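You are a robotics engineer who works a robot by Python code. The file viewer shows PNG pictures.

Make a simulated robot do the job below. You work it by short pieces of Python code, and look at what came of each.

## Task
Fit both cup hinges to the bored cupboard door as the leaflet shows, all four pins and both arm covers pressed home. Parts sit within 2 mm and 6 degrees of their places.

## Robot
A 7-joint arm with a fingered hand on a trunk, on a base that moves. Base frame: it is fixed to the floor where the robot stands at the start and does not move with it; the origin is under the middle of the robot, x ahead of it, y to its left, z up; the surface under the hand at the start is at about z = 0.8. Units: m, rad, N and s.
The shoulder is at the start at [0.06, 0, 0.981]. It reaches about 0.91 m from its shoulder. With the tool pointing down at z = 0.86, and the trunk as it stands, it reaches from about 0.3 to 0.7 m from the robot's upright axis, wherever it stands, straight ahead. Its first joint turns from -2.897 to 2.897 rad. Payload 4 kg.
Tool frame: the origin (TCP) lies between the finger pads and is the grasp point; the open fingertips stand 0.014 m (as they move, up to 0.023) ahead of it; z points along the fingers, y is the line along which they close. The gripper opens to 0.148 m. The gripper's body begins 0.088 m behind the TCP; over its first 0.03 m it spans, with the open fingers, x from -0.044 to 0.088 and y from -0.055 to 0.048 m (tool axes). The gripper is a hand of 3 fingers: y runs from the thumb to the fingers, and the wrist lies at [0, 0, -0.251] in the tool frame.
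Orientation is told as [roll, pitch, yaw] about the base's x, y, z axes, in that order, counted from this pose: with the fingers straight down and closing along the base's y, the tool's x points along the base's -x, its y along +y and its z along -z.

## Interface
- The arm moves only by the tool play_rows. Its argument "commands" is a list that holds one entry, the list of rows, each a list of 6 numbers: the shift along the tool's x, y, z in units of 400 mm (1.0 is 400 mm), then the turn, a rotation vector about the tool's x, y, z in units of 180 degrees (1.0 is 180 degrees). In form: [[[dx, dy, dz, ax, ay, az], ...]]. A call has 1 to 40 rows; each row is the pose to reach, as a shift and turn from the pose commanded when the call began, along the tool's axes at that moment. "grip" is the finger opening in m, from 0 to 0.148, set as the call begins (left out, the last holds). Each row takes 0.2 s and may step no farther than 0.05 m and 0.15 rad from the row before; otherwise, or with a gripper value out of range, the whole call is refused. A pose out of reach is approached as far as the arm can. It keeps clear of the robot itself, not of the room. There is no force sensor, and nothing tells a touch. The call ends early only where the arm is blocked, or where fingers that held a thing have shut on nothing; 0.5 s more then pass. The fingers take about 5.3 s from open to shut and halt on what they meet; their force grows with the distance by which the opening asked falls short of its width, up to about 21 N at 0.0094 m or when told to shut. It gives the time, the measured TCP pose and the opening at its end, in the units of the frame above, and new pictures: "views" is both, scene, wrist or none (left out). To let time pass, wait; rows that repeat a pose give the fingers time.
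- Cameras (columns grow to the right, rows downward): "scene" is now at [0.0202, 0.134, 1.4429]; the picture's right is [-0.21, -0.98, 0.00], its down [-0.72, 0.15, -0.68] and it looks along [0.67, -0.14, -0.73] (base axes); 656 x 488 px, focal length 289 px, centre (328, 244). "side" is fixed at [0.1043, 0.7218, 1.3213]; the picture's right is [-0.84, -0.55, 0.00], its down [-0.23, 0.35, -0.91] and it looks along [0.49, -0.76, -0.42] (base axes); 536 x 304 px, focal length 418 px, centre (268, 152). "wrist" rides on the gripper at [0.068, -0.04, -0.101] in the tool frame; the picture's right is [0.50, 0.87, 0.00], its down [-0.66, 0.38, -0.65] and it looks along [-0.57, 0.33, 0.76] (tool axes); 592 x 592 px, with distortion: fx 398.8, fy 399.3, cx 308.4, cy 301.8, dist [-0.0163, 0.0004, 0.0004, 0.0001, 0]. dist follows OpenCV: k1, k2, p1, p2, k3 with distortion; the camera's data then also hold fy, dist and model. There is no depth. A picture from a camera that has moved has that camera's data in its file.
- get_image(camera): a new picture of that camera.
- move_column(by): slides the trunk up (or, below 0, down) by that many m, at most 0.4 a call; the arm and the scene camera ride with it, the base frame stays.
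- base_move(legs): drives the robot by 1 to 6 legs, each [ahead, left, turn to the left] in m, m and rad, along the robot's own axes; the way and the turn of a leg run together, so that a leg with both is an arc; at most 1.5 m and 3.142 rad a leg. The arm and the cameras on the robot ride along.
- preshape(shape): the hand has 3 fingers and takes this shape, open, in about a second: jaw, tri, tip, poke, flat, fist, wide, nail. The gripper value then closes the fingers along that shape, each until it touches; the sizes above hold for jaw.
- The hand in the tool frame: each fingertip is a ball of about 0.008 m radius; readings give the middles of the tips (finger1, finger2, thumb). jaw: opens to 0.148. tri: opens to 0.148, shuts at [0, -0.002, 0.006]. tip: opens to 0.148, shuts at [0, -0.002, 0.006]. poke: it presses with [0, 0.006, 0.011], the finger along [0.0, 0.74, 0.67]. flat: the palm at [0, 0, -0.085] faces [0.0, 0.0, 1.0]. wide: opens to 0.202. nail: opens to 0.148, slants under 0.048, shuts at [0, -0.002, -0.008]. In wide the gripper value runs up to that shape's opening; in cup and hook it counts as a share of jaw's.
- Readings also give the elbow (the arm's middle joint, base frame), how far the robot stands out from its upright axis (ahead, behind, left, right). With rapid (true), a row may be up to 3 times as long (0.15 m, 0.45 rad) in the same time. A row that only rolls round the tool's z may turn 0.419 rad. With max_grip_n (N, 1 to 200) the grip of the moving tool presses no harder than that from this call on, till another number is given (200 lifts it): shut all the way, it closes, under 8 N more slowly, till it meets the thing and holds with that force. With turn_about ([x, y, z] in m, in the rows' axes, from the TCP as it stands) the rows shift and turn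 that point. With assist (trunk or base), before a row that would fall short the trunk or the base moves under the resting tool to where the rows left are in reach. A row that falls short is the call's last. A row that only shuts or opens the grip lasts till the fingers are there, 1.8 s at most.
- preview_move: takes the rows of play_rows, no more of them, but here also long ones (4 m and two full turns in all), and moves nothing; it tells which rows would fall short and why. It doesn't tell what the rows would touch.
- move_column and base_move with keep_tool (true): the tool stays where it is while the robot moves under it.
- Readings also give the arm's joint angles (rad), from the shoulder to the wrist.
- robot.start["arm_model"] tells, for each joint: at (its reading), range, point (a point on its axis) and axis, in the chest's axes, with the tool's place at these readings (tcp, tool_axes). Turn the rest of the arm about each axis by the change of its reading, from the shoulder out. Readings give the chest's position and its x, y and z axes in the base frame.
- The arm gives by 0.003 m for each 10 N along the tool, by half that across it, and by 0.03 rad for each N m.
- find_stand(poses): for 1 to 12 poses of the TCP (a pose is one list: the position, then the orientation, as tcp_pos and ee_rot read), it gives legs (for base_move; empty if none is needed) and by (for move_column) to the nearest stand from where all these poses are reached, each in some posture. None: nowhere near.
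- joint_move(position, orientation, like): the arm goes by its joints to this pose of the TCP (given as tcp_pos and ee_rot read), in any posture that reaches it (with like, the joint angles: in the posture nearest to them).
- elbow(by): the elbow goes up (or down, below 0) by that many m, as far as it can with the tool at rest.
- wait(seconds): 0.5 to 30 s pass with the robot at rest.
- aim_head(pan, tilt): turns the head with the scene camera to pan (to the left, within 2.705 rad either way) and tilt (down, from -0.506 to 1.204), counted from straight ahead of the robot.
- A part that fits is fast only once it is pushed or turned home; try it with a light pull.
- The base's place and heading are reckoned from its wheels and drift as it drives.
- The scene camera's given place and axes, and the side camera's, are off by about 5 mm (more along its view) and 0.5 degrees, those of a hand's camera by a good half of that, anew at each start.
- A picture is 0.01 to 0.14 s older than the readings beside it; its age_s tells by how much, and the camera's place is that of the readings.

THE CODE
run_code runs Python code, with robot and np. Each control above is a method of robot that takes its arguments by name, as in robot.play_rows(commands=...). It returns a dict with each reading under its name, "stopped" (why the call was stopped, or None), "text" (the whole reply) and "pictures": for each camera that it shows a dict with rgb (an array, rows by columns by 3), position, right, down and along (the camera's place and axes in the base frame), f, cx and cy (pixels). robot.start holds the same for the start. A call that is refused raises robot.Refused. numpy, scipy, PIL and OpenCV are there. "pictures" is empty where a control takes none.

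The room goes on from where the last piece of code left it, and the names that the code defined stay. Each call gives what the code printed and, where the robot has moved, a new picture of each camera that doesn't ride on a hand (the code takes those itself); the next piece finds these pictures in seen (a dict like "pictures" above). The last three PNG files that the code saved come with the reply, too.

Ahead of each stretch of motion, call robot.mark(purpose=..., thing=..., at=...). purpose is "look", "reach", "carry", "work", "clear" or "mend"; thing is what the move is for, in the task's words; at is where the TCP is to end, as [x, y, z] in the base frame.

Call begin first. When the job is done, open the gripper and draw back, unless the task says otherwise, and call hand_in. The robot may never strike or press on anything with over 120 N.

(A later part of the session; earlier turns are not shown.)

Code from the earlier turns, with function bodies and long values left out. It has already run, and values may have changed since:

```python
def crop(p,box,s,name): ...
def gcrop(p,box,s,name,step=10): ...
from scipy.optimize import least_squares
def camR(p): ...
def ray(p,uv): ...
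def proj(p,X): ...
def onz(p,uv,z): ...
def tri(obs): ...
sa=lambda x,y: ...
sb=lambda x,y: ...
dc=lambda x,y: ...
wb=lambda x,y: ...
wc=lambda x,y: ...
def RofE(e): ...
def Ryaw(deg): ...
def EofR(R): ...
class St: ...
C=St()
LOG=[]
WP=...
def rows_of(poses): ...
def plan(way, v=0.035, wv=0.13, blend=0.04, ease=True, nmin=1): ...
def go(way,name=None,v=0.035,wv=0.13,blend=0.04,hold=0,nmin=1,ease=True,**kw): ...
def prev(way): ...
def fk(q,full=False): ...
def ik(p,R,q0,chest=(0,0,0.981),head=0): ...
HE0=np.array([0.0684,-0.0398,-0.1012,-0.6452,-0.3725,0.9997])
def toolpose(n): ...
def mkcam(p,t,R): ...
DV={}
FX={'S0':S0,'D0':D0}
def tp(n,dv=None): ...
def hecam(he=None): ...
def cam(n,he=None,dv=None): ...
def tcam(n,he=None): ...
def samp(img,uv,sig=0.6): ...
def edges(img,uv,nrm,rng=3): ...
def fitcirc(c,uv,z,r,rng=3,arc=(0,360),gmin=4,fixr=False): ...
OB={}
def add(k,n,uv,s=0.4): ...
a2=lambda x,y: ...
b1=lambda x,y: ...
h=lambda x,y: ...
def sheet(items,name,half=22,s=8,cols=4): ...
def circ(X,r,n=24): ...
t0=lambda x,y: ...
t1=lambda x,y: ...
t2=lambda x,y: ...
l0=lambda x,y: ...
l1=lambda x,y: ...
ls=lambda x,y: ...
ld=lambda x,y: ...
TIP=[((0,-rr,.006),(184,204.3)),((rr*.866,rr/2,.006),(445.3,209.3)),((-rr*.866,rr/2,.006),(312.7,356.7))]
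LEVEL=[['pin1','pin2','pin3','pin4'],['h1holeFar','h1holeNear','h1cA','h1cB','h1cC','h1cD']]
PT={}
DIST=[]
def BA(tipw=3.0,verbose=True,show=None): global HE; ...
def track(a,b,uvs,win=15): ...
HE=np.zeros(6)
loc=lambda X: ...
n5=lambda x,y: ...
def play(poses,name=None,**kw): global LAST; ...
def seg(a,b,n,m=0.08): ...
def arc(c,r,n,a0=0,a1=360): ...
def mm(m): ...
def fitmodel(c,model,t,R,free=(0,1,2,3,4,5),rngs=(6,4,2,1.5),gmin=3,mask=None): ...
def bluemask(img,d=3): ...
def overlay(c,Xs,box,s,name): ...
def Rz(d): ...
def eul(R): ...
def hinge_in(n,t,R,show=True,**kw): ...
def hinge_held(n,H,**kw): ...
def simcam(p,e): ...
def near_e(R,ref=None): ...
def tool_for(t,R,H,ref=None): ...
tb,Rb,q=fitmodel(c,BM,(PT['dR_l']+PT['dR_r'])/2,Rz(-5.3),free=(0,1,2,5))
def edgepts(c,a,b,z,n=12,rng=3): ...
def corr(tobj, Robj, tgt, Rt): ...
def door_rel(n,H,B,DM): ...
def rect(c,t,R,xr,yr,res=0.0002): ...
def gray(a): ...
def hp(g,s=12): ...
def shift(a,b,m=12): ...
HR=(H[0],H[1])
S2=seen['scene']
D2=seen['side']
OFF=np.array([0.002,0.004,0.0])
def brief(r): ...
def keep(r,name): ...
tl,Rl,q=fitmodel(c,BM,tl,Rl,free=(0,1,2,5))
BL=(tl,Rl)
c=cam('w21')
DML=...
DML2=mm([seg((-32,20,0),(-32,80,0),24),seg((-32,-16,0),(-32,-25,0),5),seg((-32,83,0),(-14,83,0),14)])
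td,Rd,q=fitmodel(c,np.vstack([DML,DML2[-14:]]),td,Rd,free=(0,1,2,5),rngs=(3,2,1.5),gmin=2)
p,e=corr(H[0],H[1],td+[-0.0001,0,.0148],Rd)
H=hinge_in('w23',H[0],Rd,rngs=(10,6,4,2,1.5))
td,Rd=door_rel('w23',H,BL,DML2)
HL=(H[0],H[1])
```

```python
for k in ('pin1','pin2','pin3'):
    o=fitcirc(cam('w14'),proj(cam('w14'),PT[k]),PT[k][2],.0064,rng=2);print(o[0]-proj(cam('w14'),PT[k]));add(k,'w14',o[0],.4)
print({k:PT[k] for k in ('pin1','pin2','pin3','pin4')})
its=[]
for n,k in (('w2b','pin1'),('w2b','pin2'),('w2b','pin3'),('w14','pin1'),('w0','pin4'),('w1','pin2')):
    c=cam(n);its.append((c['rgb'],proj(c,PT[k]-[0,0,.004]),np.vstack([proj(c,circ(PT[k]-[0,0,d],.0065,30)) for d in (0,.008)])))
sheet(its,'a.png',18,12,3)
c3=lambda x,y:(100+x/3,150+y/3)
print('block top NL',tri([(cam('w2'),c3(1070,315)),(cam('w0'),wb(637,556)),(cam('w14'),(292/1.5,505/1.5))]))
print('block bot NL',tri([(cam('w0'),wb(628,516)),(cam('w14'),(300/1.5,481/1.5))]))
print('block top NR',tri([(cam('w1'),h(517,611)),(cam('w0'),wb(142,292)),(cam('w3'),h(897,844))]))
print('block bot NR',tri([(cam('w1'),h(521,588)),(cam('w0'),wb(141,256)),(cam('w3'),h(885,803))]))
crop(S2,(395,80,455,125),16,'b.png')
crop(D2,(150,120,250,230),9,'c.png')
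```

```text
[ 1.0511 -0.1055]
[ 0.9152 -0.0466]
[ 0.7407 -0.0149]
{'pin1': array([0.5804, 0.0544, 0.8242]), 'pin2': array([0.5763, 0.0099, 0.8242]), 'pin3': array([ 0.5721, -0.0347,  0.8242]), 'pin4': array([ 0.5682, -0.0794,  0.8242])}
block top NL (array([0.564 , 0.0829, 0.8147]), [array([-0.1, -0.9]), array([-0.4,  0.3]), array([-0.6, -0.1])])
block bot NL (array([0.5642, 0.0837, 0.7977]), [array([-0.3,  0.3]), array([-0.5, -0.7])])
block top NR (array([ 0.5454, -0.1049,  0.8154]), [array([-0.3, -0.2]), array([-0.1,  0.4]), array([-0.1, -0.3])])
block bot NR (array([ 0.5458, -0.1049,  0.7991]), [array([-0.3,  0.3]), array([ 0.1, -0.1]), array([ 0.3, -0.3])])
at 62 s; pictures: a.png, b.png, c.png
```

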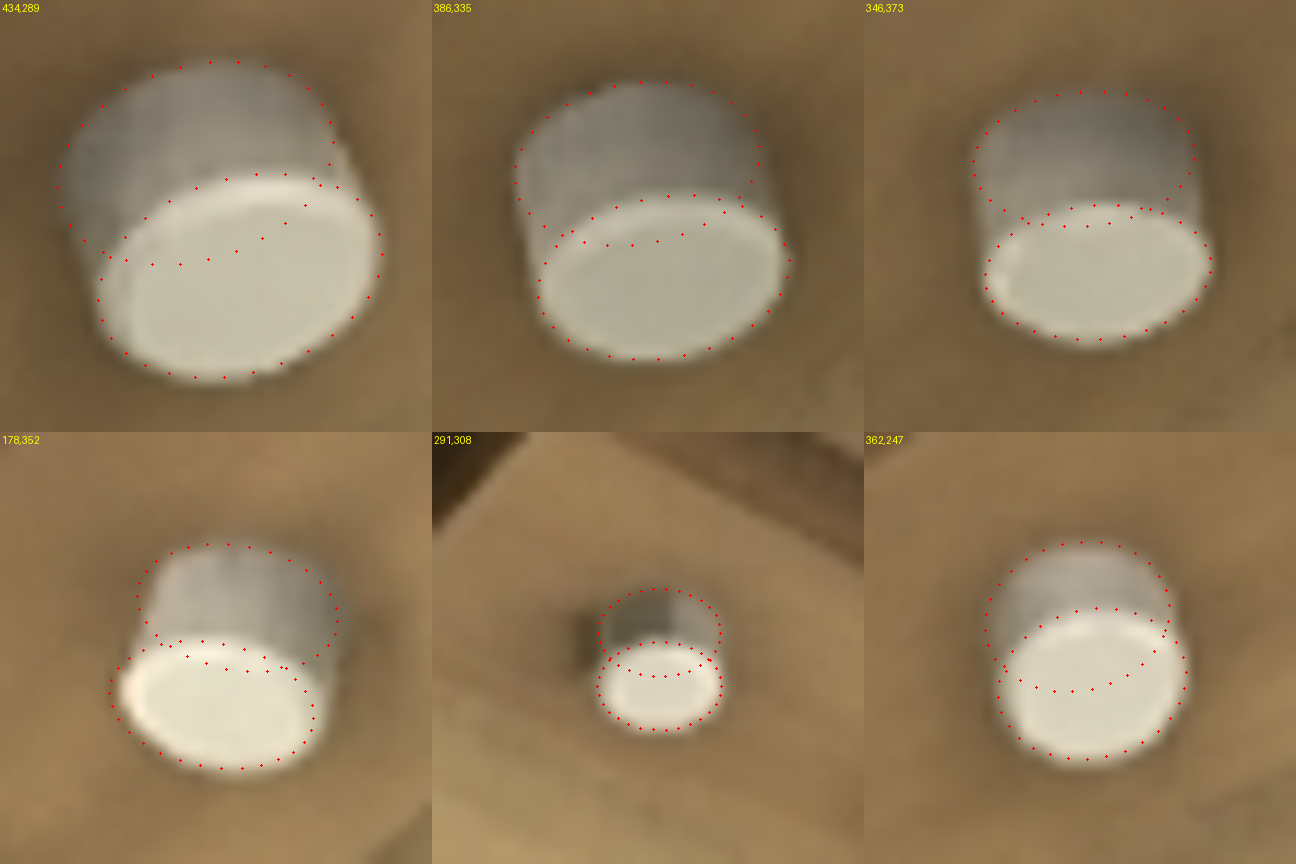

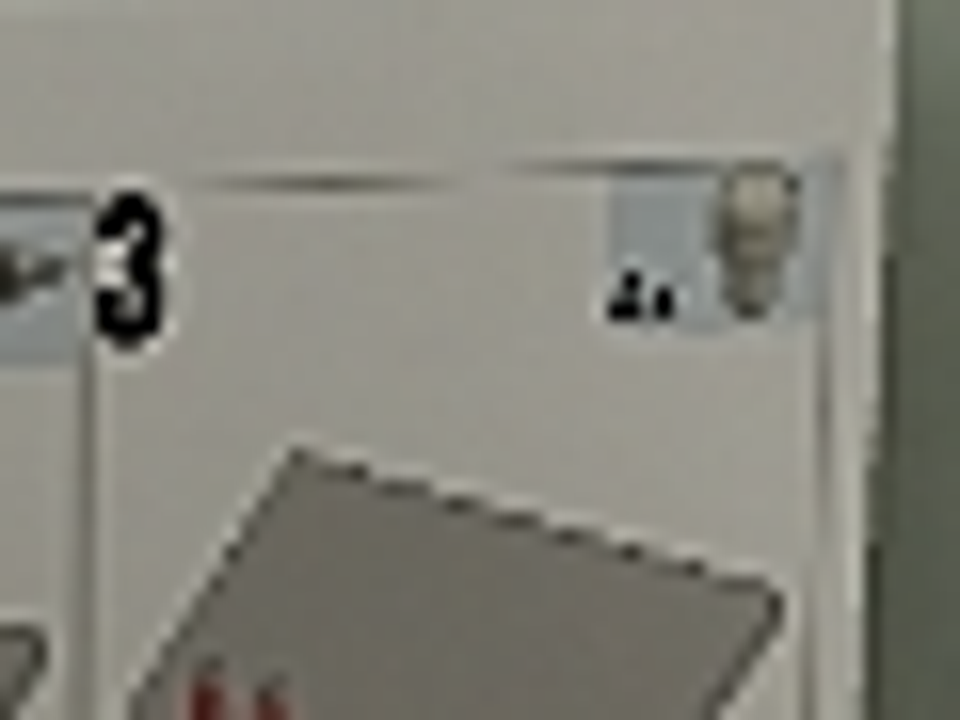

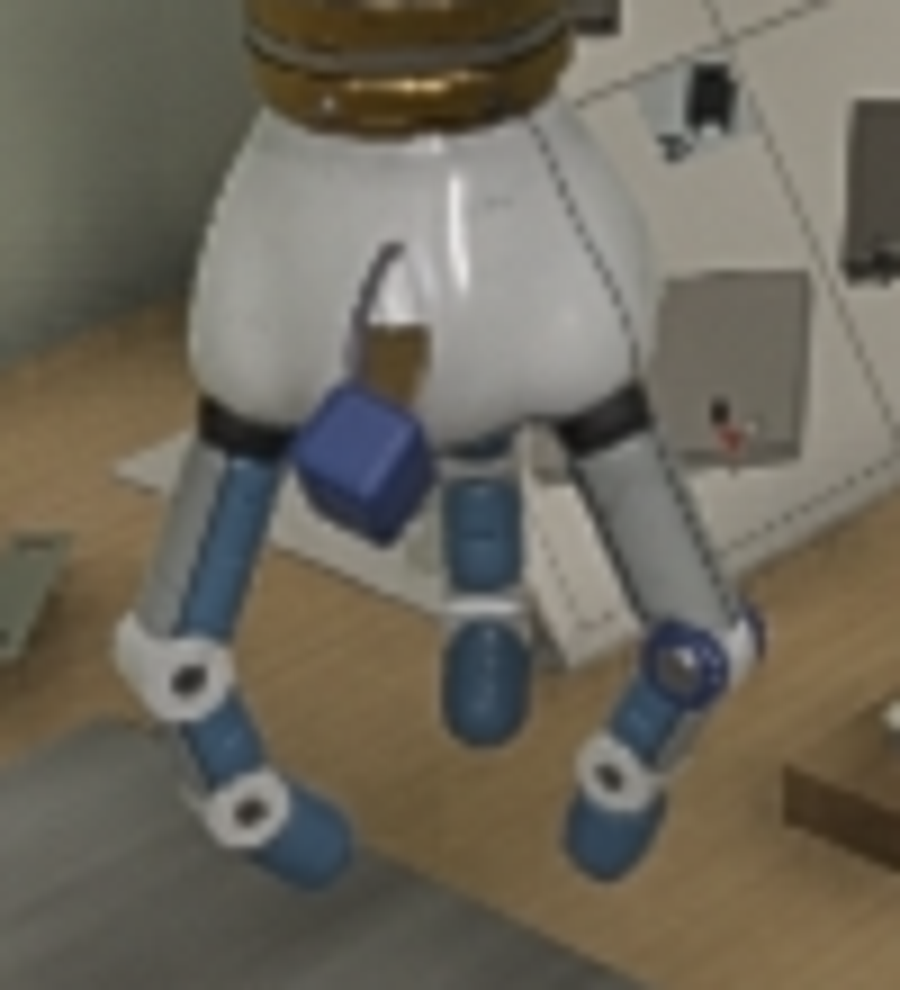

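```python
X=PT['pin1'].copy()
robot.mark(purpose='reach',thing='first pin',at=[X[0],X[1],0.830])
go([((X[0]-.004,X[1]+.015,0.90),-105),((X[0],X[1],0.856),-105)],name='p1a',v=0.04,grip=0.028,blend=0.04,hold=1)
c=cam('p1a');overlay(c,[circ(PT[k],.0064) for k in ('pin1','pin2','pin3','pin4')],(0,0,592,592),2,'a.png')
```

```text
t 65.4 tcp [0.5793, 0.051, 0.8551] rot [0.003, -0.004, -1.831] open 0.0289 stopped None
  cmd [0.5804 0.0544 0.856 ] [   0.    0. -105.] err mm [ 0.9  0.6 -0.9] trunk 0.8717
  tips [[0.019, 0.0103, 0.0042], [-0.018, 0.0114, 0.006], [-0.0005, -0.0216, 0.0065]] q [-0.199, 0.408, -0.597, 1.536, 0.232, 1.267, -0.168]
at 65 s; pictures: scene, side, a.png
```

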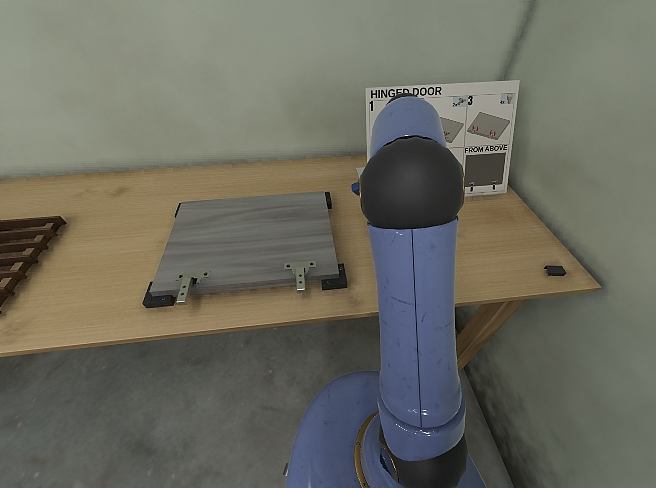

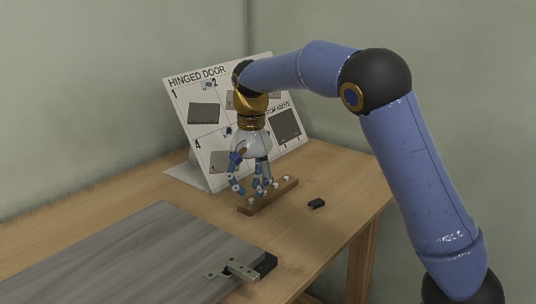

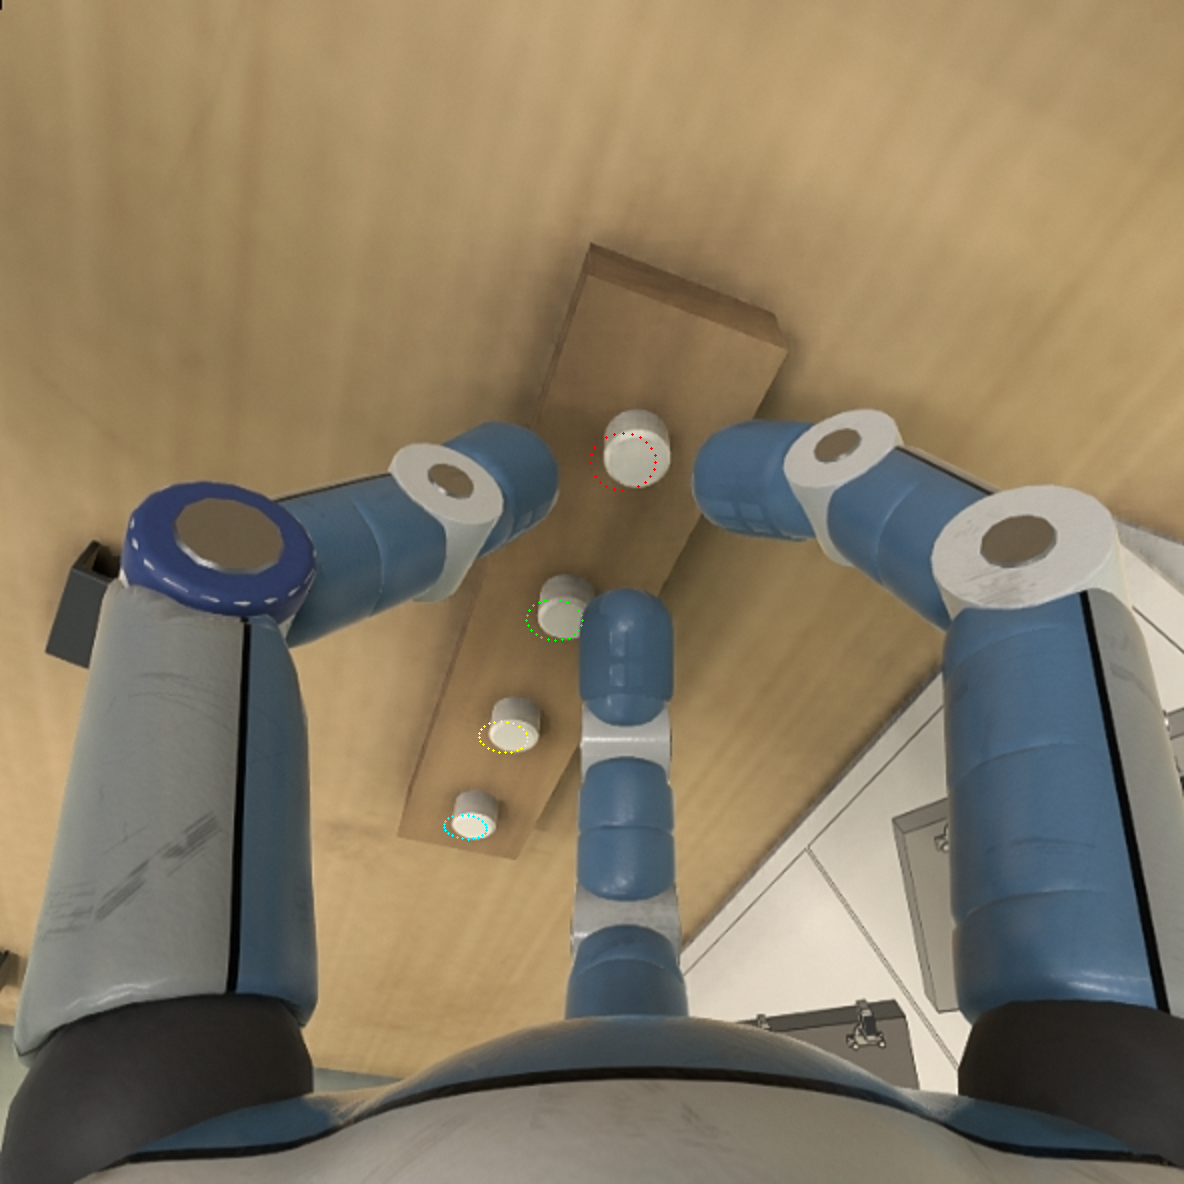

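```python
pk=('pin1','pin2','pin3','pin4');U={}
for k,uv in zip(pk,[h(637,460),h(567,618),h(513,736),h(474,826)]):
    o=fitcirc(c,uv,PT[k][2],.0064,rng=2);U[k]=o[0];print(k,o[1],(o[1]-PT[k])*1e3,o[2],o[3])
XS=np.array([PT[k] for k in pk]+[PT['l_div1'],PT['l_d5L'],PT['c1NLb'],[0.564,0.0829,0.8152],[0.5642,0.0837,0.7980]]);US=np.array([U[k] for k in pk]+[h(808,848),h(895,1000),h(94,540),h(589,275),h(590,242)])
def f(a): return (proj(c,(XS-C.p)@Rz(np.degrees(a[3])).T+C.p+a[:3])-US).ravel()
s=least_squares(f,np.zeros(4),x_scale=1e-3,loss='soft_l1');print(s.x*1e3,np.round(s.fun,1))
crop(c,(230,180,410,330),7,'a.png')
```

```text
pin1 [0.5829 0.0559 0.8242] [2.4589 1.4302 0.    ] 0.006468563612271497 0.04152659263906202
pin2 [0.5787 0.0112 0.8242] [2.4164 1.3651 0.    ] 0.006495645048831733 0.05627574823617067
pin3 [ 0.5746 -0.0334  0.8242] [2.5193 1.3414 0.    ] 0.006523067646806926 0.06838432538246132
pin4 [ 0.5706 -0.078   0.8242] [2.3484 1.4112 0.    ] 0.006575032166865763 0.09551219372162584
[ 2.0164  1.4036 -0.0343  1.5665] [-1.1 -0.2 -0.7 -0.2 -0.7 -0.2 -0.2 -0.1  0.2  0.4  1.8 -0.3 -0.  -0.1  0.2  0.8  2.  -0. ]
at 65 s; pictures: a.png
```

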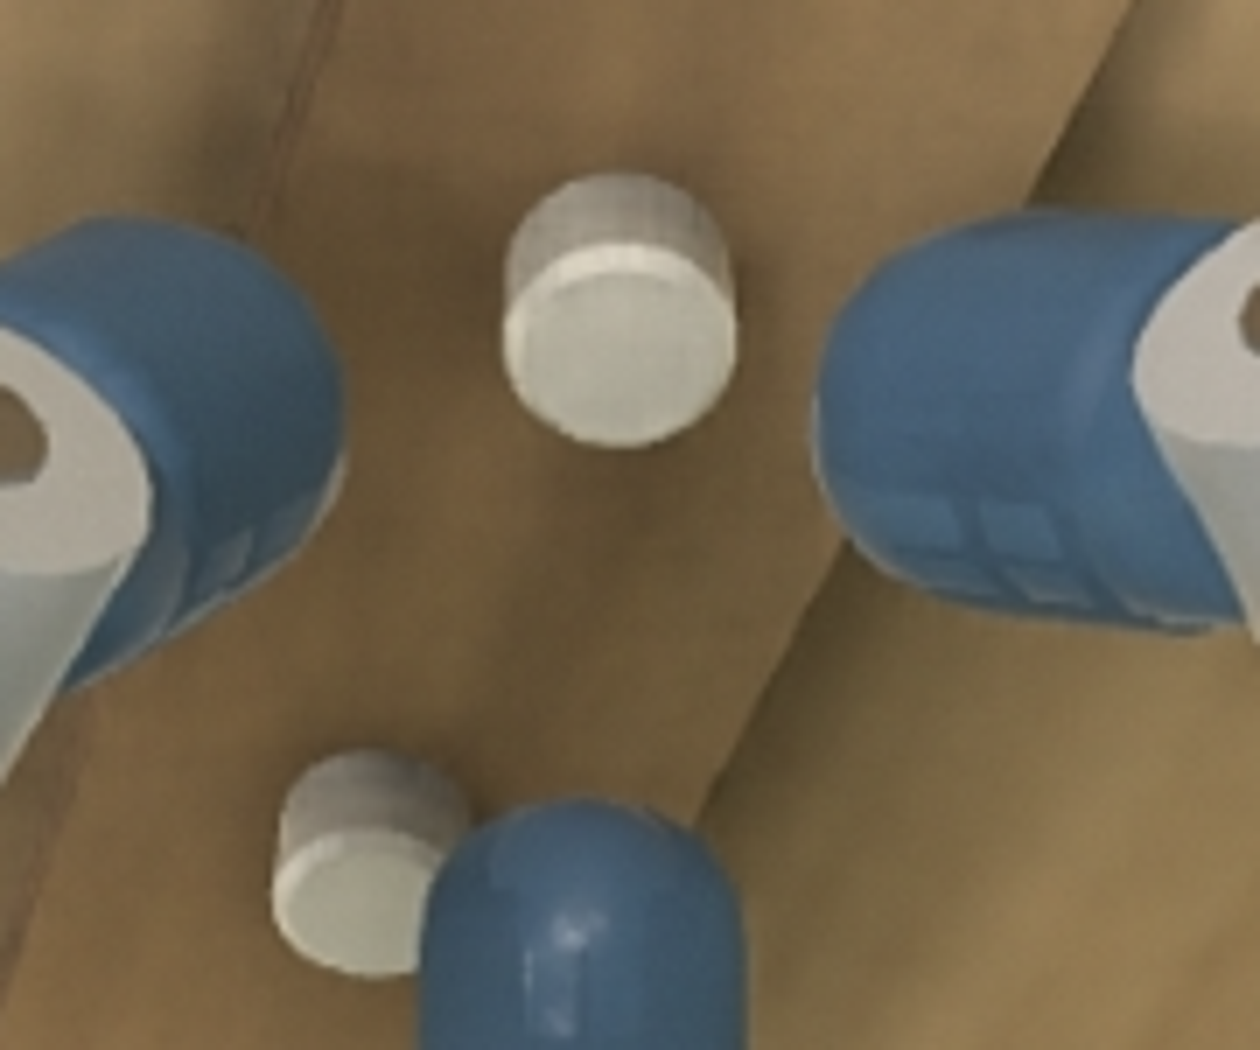

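```python
E=np.array([np.array(r['tcp_pos'])+OFF-cp for cp,ce,r in LOG[-6:]]).mean(0)
E2=np.array([WP[n]['position']-RofE(WP[n]['ce'])@HE0[:3]-WP[n]['cp'] for n in ('w20','w21','w22','w23','p1a')]).mean(0);print(E,E2)
PIN={k:onz(c,U[k],.8242) for k in pk}
d=PIN['pin1']-tp('p1a')[0];print(d,tp('p1a')[0]-C.p)
C.p=C.p+(E+E2)/2
G=C.p+d+[0,0,.0052]
go([(G+[0,0,.014],-105),(G,-105)],name='p1b',v=0.008,blend=0.005,hold=1)
c=cam('p1b');o=fitcirc(c,proj(c,PIN['pin1']),.8242,.0064,rng=3);print(o,tp('p1b')[1].T@(o[1]-tp('p1b')[0])*1e3)
crop(c,(222,190,402,340),7,'a.png')
A=WP['p1a']['rgb'];B=WP['p1b']['rgb'];KN=[h(450,480),h(838,444),h(228,535),h(1018,540),h(627,740)]
print(track(A,B,KN,25)-KN)
crop(robot.get_image(camera='side')['pictures']['side'],(215,165,295,225),12,'b.png')
```

```text
[ 0.0006  0.0004 -0.0009] [-0.0015  0.0011 -0.001 ]
[ 0.0024  0.0008 -0.0313] [ 0.0001  0.0006 -0.0005]
t 67.1 tcp [0.582, 0.0515, 0.8327] rot [0.006, -0.002, -1.833] open 0.0291 stopped None
  cmd [0.5823 0.056  0.8289] [   0.    0. -105.] err mm [ 1.7 -0.5  3.8] trunk 0.872
  tips [[0.0196, 0.0104, 0.0062], [-0.018, 0.0114, 0.006], [-0.0005, -0.0216, 0.0065]] q [-0.216, 0.442, -0.618, 1.574, 0.267, 1.206, -0.19]
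(array([309.6634, 262.7736]), array([0.5824, 0.0568, 0.8242]), np.float64(0.006466262271173937), np.float64(0.0403584549853865)) [ 0.3015 -1.2983  8.2138]
[[ 0.0028 -0.0172]
 [ 0.2292  0.3617]
 [-3.7386 -2.321 ]
 [-0.414   0.4899]
 [ 0.2806  0.4627]]
at 67 s; pictures: scene, side, a.png, b.png
```

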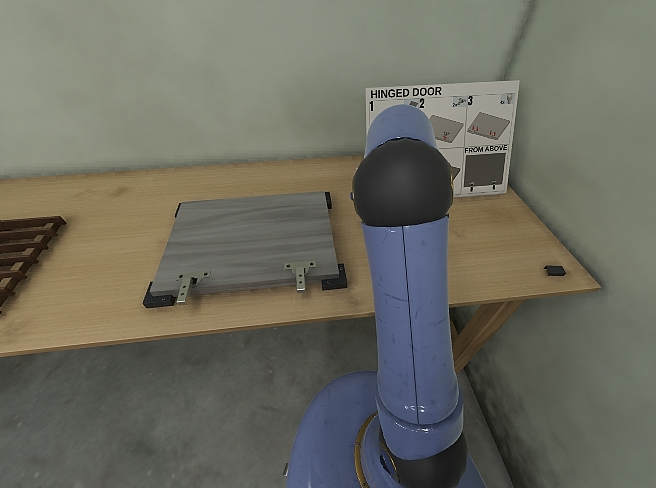

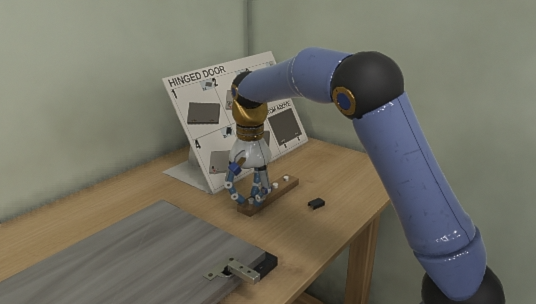

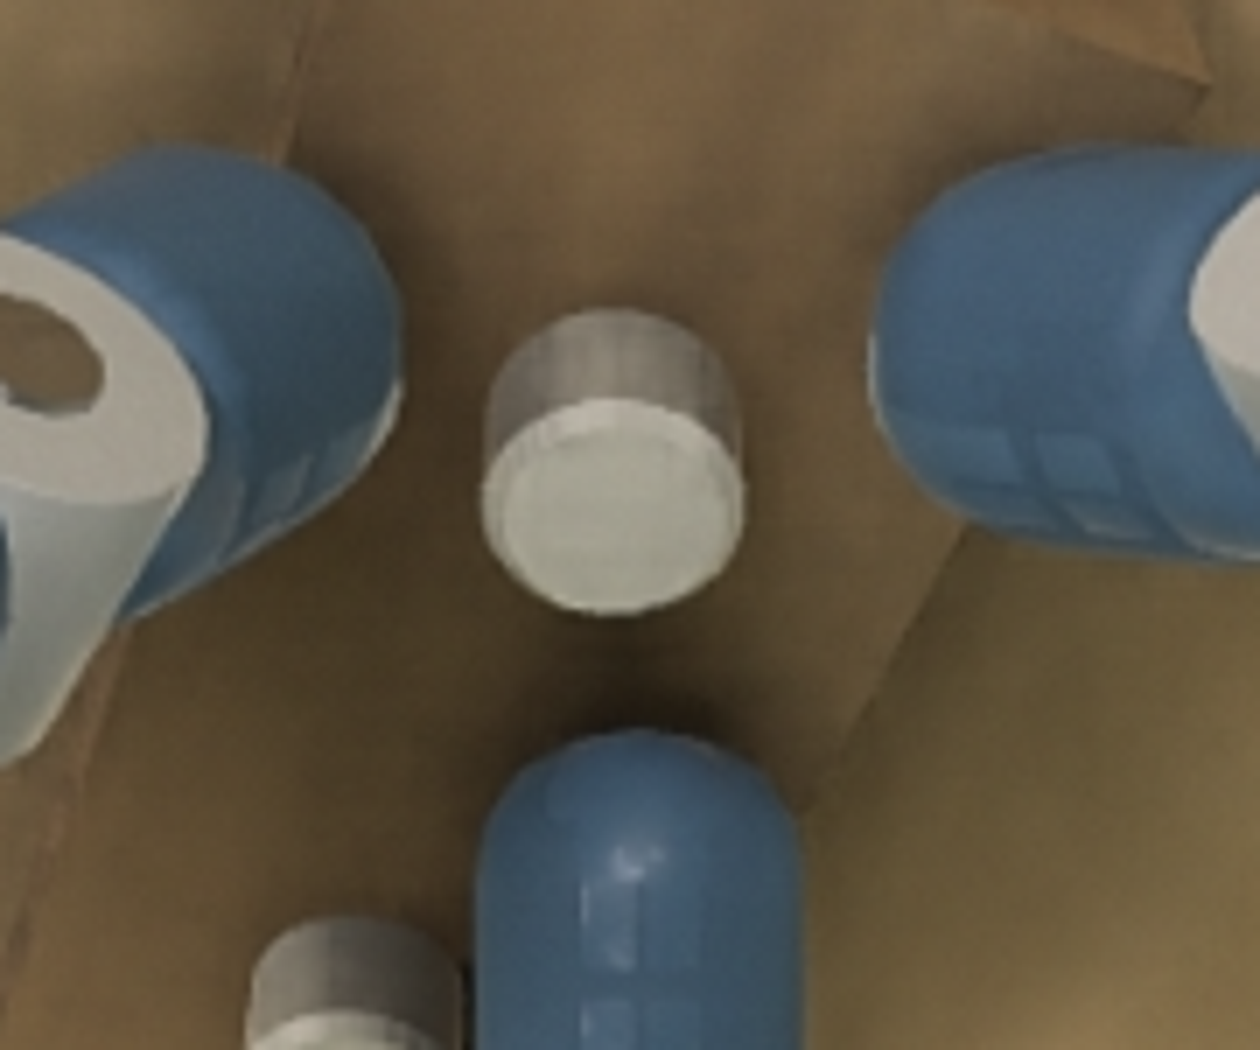

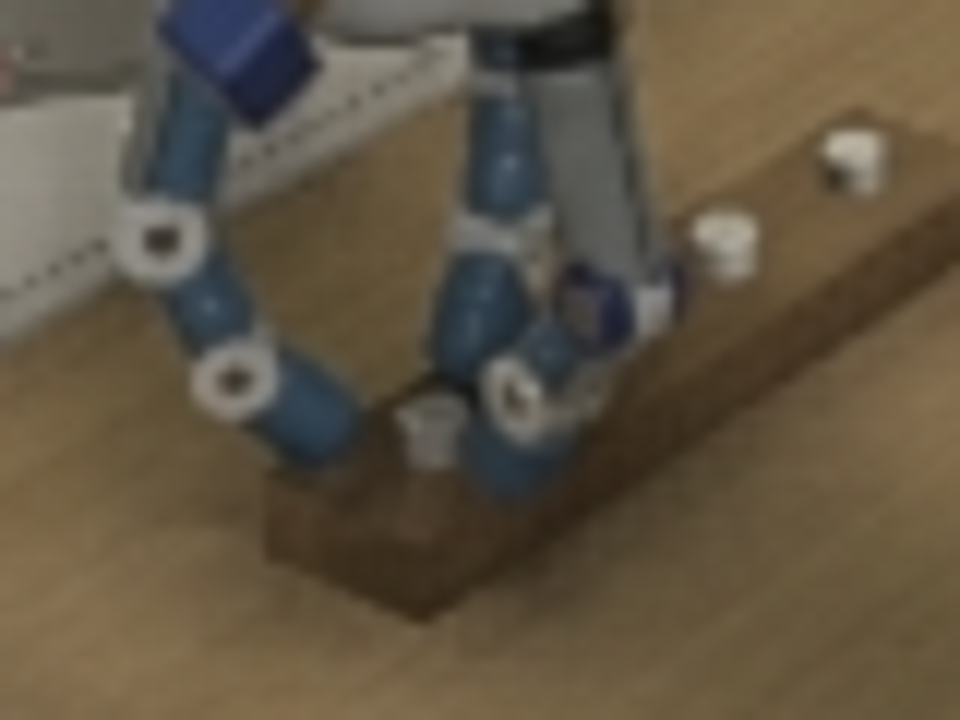

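```python
def sph_outline(c,X,r,ang):
    d=X-c['position'];L=np.linalg.norm(d);d/=L;a=np.cross(c['down'],d);a/=np.linalg.norm(a);b=np.cross(d,a)
    th=np.radians(ang);D=np.outer(np.cos(th),a)+np.outer(np.sin(th),b)
    return proj(c,X+r/np.sqrt(1-(r/L)**2)*D)
DIRS=np.array([[.866,.5,0],[-.866,.5,0],[0,-1,0]]);its=[]
for n in ('w0','w1','w3','p1a'):
    r_=np.linalg.norm(WP[n]['tips'][:,:2],axis=1).mean();print(n,r_);c=tcam(n)
    for D in DIRS:
        X=D*r_+[0,0,.006];its.append((c['rgb'],np.clip(proj(c,X),45,547),sph_outline(c,X,.0083,np.arange(0,360,8))))
sheet([its[i] for i in (0,3,6,9,1,4,7,10,2,5,8,11)],'a.png',45,4,4)
```

```text
w0 0.08233147589783456
w1 0.04574937030915175
w3 0.032887893211248825
p1a 0.02150812946127076
at 67 s; pictures: a.png
```

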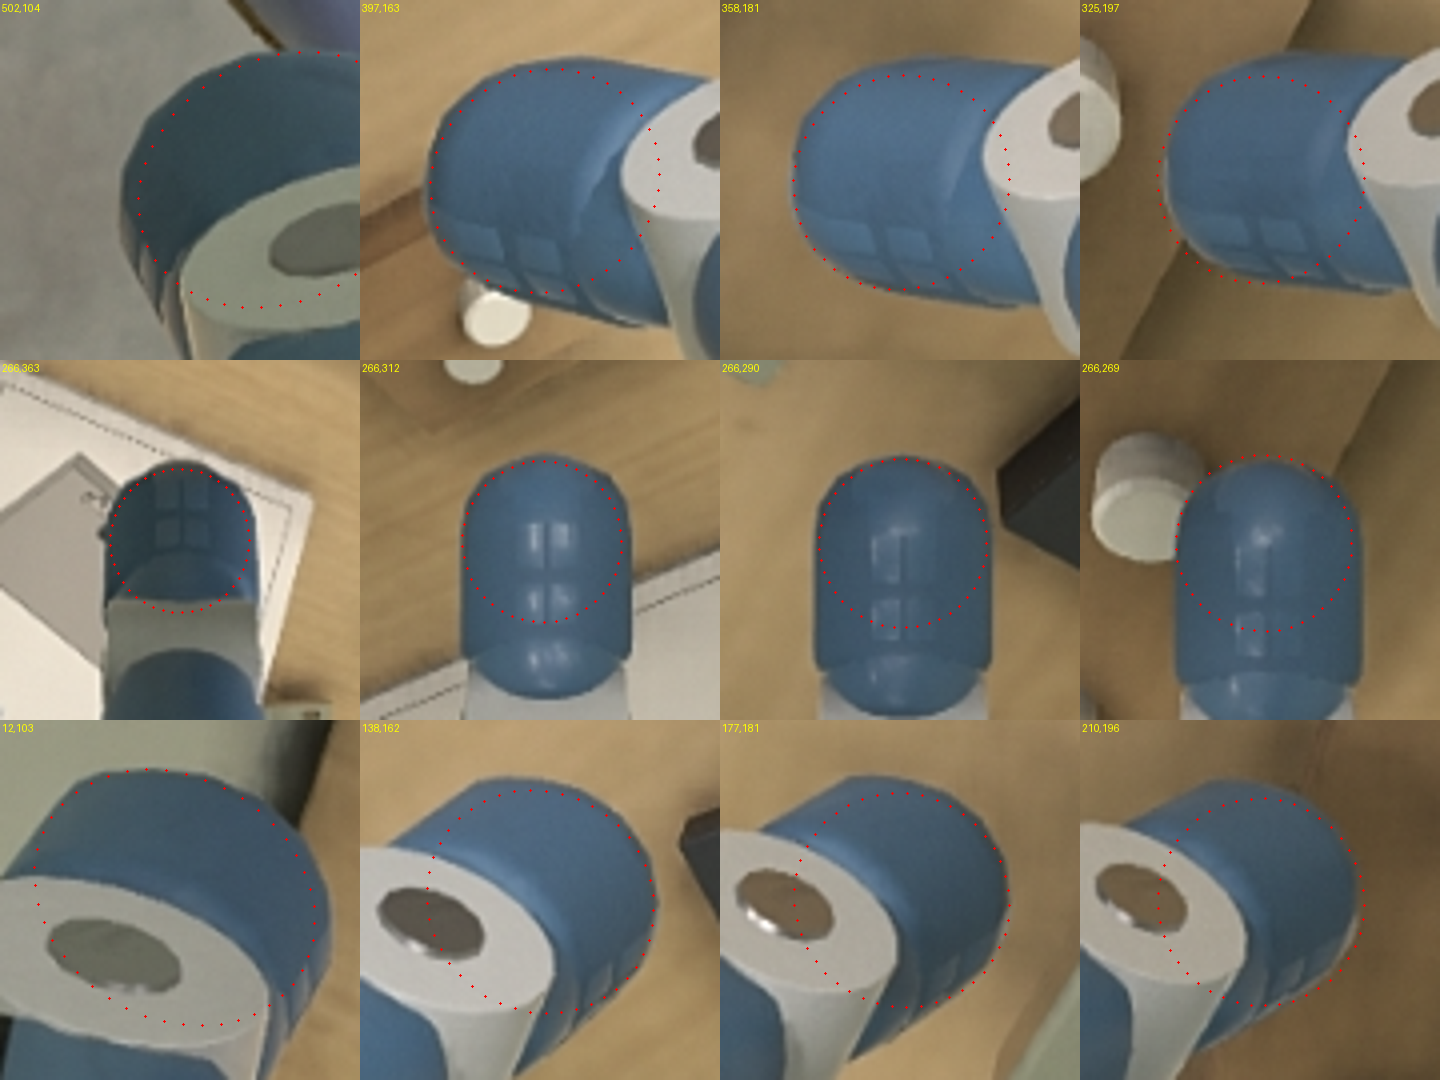

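```python
HE_old=HE.copy()
for k,X in (('hr_r',[0,-.026,0]),):
    for n in ('w13','w14'):
        Xw=HR[0]+HR[1]@X;o=fitcirc(cam(n),proj(cam(n),Xw),Xw[2],.00425,rng=5);add(k,n,o[0],.3);print(n,o[1])
def corner(c,t,R,P,D1,D2,L1,L2):
    ls=[]
    for D,L in ((D1,L1),(D2,L2)):
        a=t+R@(np.array(P)+np.array(D)*.002);b=t+R@(np.array(P)+np.array(D)*L)
        E=edgepts(c,proj(c,a),proj(c,b),t[2],12,5);ls.append(np.median((E-t)@R,axis=0))
    Q=np.where(np.abs(D1)>0,ls[1],ls[0]);Q[2]=0;X=t+R@Q;X[2]=t[2];return proj(c,X),X
for n in ('w13','w14'):
    for k,Pq,D1 in (('hr_c1',(.009,-.035,0),(-1,0,0)),('hr_c2',(-.009,-.035,0),(1,0,0))):
        u,X=corner(cam(n),HR[0],Rz(-5.84),Pq,D1,(0,1,0),.012,.012);add(k,n,u,.4);print(k,n,X)
u,X=corner(cam('w14'),tb,Rb,(-.032,-.083,0),(1,0,0),(0,1,0),.025,.03);add('door_nr','w14',u,.4);print(X)
add('door_nr','w6',proj(cam('w6'),tb+Rb@[-.032,-.083,0]),.5)
add('door_nr','w7',proj(cam('w7'),np.array([0.4847,0.2823,0.8322])+Rb@[-.032,-.083,0]),.5)
import inspect
ZFIX=[]
def BA2(tipw,zfix):
    keys=[k for k in OB if len(OB[k])>=2];views=sorted({n for k in keys for n in OB[k]})
    x0=np.r_[HE,np.concatenate([DV.get(n,np.zeros(6)) for n in views]),np.concatenate([tri([(cam(n),o[0]) for n,o in OB[k].items()])[0] for k in keys])]
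    nv=len(views);ix={k:i for i,k in enumerate(keys)}
    per={n:([ix[k] for k in keys if n in OB[k]],np.array([OB[k][n][0] for k in keys if n in OB[k]]),np.array([OB[k][n][1] for k in keys if n in OB[k]])) for n in views}
    def f(x):
        he=x[:6];X=x[6+6*nv:].reshape(-1,3);r=[he/np.r_[[.004]*3,[.005]*3]]
        for i,n in enumerate(views):
            dv=x[6+6*i:12+6*i];r.append(dv/(np.r_[[.006]*3,[.009]*3] if n in FX else np.r_[[.0004]*3,[.0013]*3]))
            I,U,s=per[n];r.append(((proj(cam(n,he,dv),X[I])-U)/s[:,None]).ravel())
        for Xt,uv in TIP: r.append((proj(tcam('w2',he),Xt)-uv)/tipw)
        for g in LEVEL:
            z=X[[ix[k] for k in g if k in ix],2];r.append((z-z.mean())/0.0001)
        for a,b,d in DIST: r.append([(np.linalg.norm(X[ix[a]]-X[ix[b]])-d)/0.0001])
        if zfix: r.append([(X[ix['pin1'],2]-zfix)/0.0005])
        return np.concatenate(r)
    s=least_squares(f,x0,x_scale=1e-3,loss='soft_l1',f_scale=2);sd=np.sqrt(np.diag(np.linalg.inv(s.jac.T@s.jac)))
    X=s.x[6+6*nv:].reshape(-1,3)
    print(round(s.cost,1),s.x[:6]*1e3,sd[:3]*1e3,X[ix['pin1']],X[ix['dR_c']],[np.round(proj(tcam('w2',s.x[:6]),Xt)-uv,1) for Xt,uv in TIP])
    return s.x[:6],{n:s.x[6+6*i:12+6*i] for i,n in enumerate(views)},{k:X[ix[k]] for k in keys}
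BA2(100,None);BA2(3,None);BA2(100,.8265);sol=BA2(3,.8265)
for he in (HE_old,sol[0]):
    c=cam('p1b',he);dz=-(he[2]-HE_old[2]);X=onz(c,(309.66,262.77),.8242+dz);print(tp('p1b')[1].T@(X-tp('p1b')[0])*1e3)
```

```text
w13 [0.4822 0.2553 0.8346]
w14 [0.4835 0.2554 0.8346]
hr_c1 w13 [0.4903 0.2455 0.8346]
hr_c2 w13 [0.4723 0.2473 0.8346]
hr_c1 w14 [0.4916 0.2455 0.8346]
hr_c2 w14 [0.4736 0.2474 0.8346]
[0.4461 0.2016 0.8322]
19.4 [ 2.1319 -2.1035 -1.2389 -4.5097 -1.4768 -1.226 ] [0.4243 0.5202 3.079 ] [0.5807 0.0549 0.8219] [0.4761 0.2831 0.83  ] [array([-1.7,  9.4]), array([-2.7,  4.9]), array([-1.5,  5.2])]
21.9 [ 1.8151 -2.2129 -4.0439 -4.0435 -1.1281 -1.7165] [0.3876 0.4596 1.0571] [0.5805 0.0547 0.8247] [0.4758 0.2829 0.8328] [array([1.1, 4.4]), array([-4.1,  0.1]), array([-1.1, -0.1])]
20.4 [ 1.9885 -2.3322 -5.618  -4.5017 -1.0522 -1.7093] [0.4154 0.4977 0.7211] [0.5805 0.0548 0.8264] [0.4758 0.2828 0.8344] [array([2.4, 2.4]), array([-5.5, -1.9]), array([-1.1, -2.8])]
22.9 [ 1.9471 -2.3621 -5.3061 -4.6577 -0.9466 -1.7836] [0.3787 0.4537 0.6339] [0.5804 0.0549 0.8262] [0.4757 0.2828 0.8341] [array([2.2, 2.7]), array([-5.1, -1.6]), array([-1.1, -2.3])]
[ 0.3022 -1.3001  8.2138]
[ 0.8219 -1.6485  6.2411]
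at 67 s; pictures: none, as the robot has not moved
```

```python
HE=sol[0];DV.update(sol[1]);PT.update(sol[2]);ZP=.8262
G=C.p+RofE(C.e)@[.0007,-.0015,-.0032]
go([(G,-105)],v=0.002,ease=False)
play([(C.p,C.e)]*6,name='p1c',grip=0.0,max_grip_n=6)
c=cam('p1c');crop(c,(222,190,402,340),7,'a.png')
crop(robot.get_image(camera='side')['pictures']['side'],(215,165,295,225),12,'b.png')
```

```text
t 67.9 tcp [0.5791, 0.052, 0.8336] rot [0.004, -0.004, -1.833] open 0.0275 stopped None
  cmd [0.5811 0.0571 0.8321] [   0.    0. -105.] err mm [ 0.  -1.1  1.5] trunk 0.8718
  tips [[0.0196, 0.0104, 0.0062], [-0.018, 0.0114, 0.006], [-0.0005, -0.0216, 0.0065]] q [-0.222, 0.435, -0.62, 1.581, 0.26, 1.208, -0.185]
t 70.1 tcp [0.5789, 0.0517, 0.8333] rot [0.002, -0.003, -1.832] open 0.01 stopped None
  cmd [0.5811 0.0571 0.8321] [   0.    0. -105.] err mm [-0.2 -1.4  1.2] trunk 0.8719
  tips [[0.0116, 0.0052, 0.0058], [-0.0095, 0.0058, 0.0052], [0.0002, -0.0118, 0.0048]] q [-0.22, 0.435, -0.62, 1.581, 0.26, 1.208, -0.185]
at 70 s; pictures: scene, side, a.png, b.png
```

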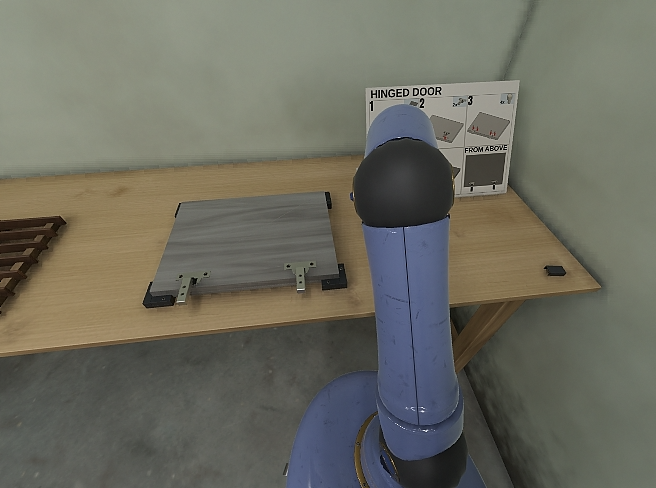

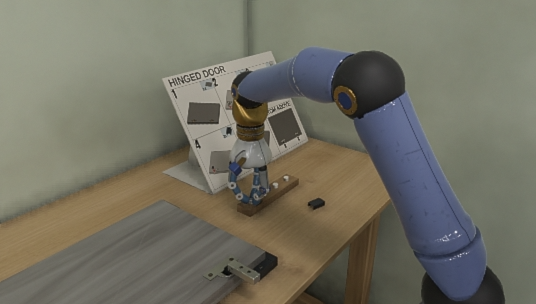

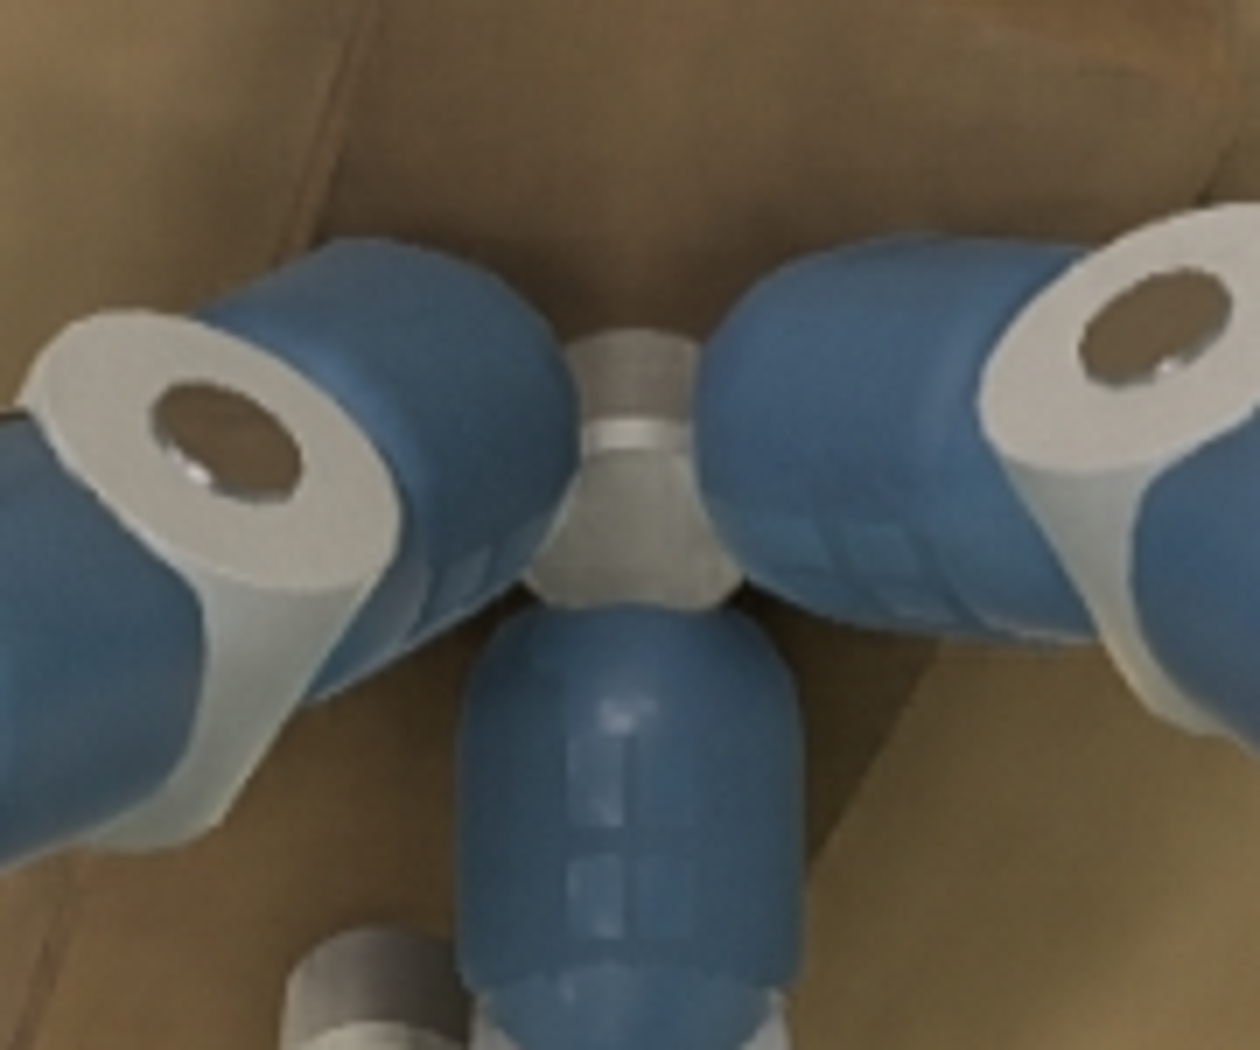

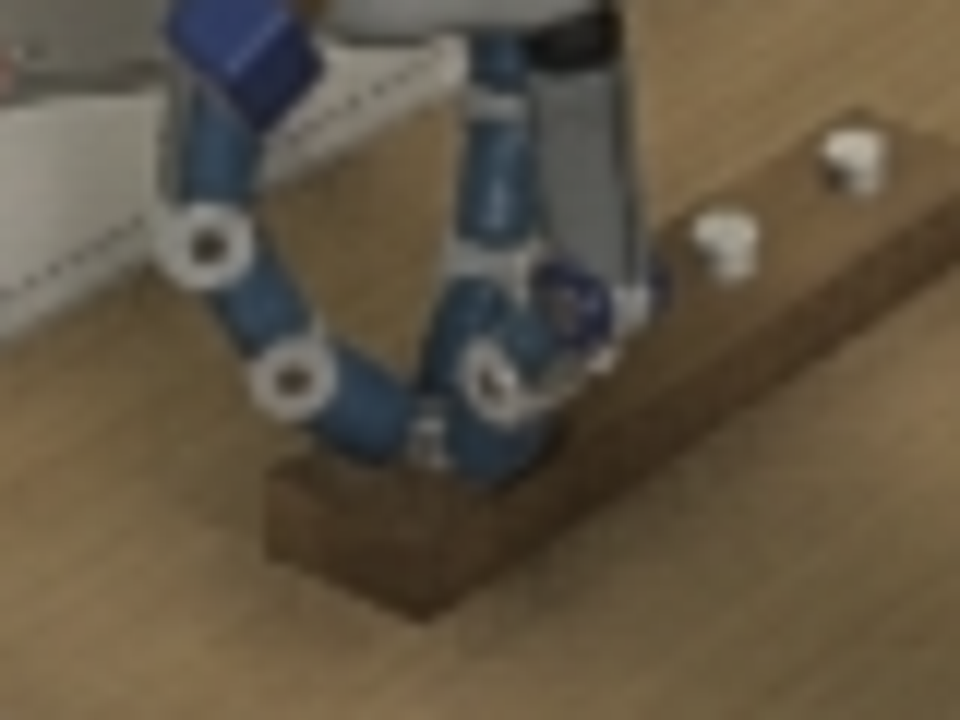

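```python
P_pick=C.p.copy()
robot.mark(purpose='carry',thing='first pin to the right hinge',at=[0.489,0.308,0.852])
go([(C.p+[0,0,.028],-105)],name='p1d',v=0.006)
c=cam('p1d');crop(c,(222,190,402,340),7,'a.png')
crop(robot.get_image(camera='side')['pictures']['side'],(215,160,295,220),12,'b.png')
```

```text
t 71.8 tcp [0.5814, 0.0528, 0.8618] rot [0.004, -0.003, -1.832] open 0.01 stopped None
  cmd [0.5811 0.0571 0.8601] [   0.    0. -105.] err mm [ 2.3 -0.3  1.7] trunk 0.8719
  tips [[0.0116, 0.0052, 0.0058], [-0.0095, 0.0058, 0.0052], [0.0002, -0.0118, 0.0048]] q [-0.218, 0.417, -0.623, 1.517, 0.244, 1.285, -0.171]
at 72 s; pictures: scene, side, a.png, b.png
```

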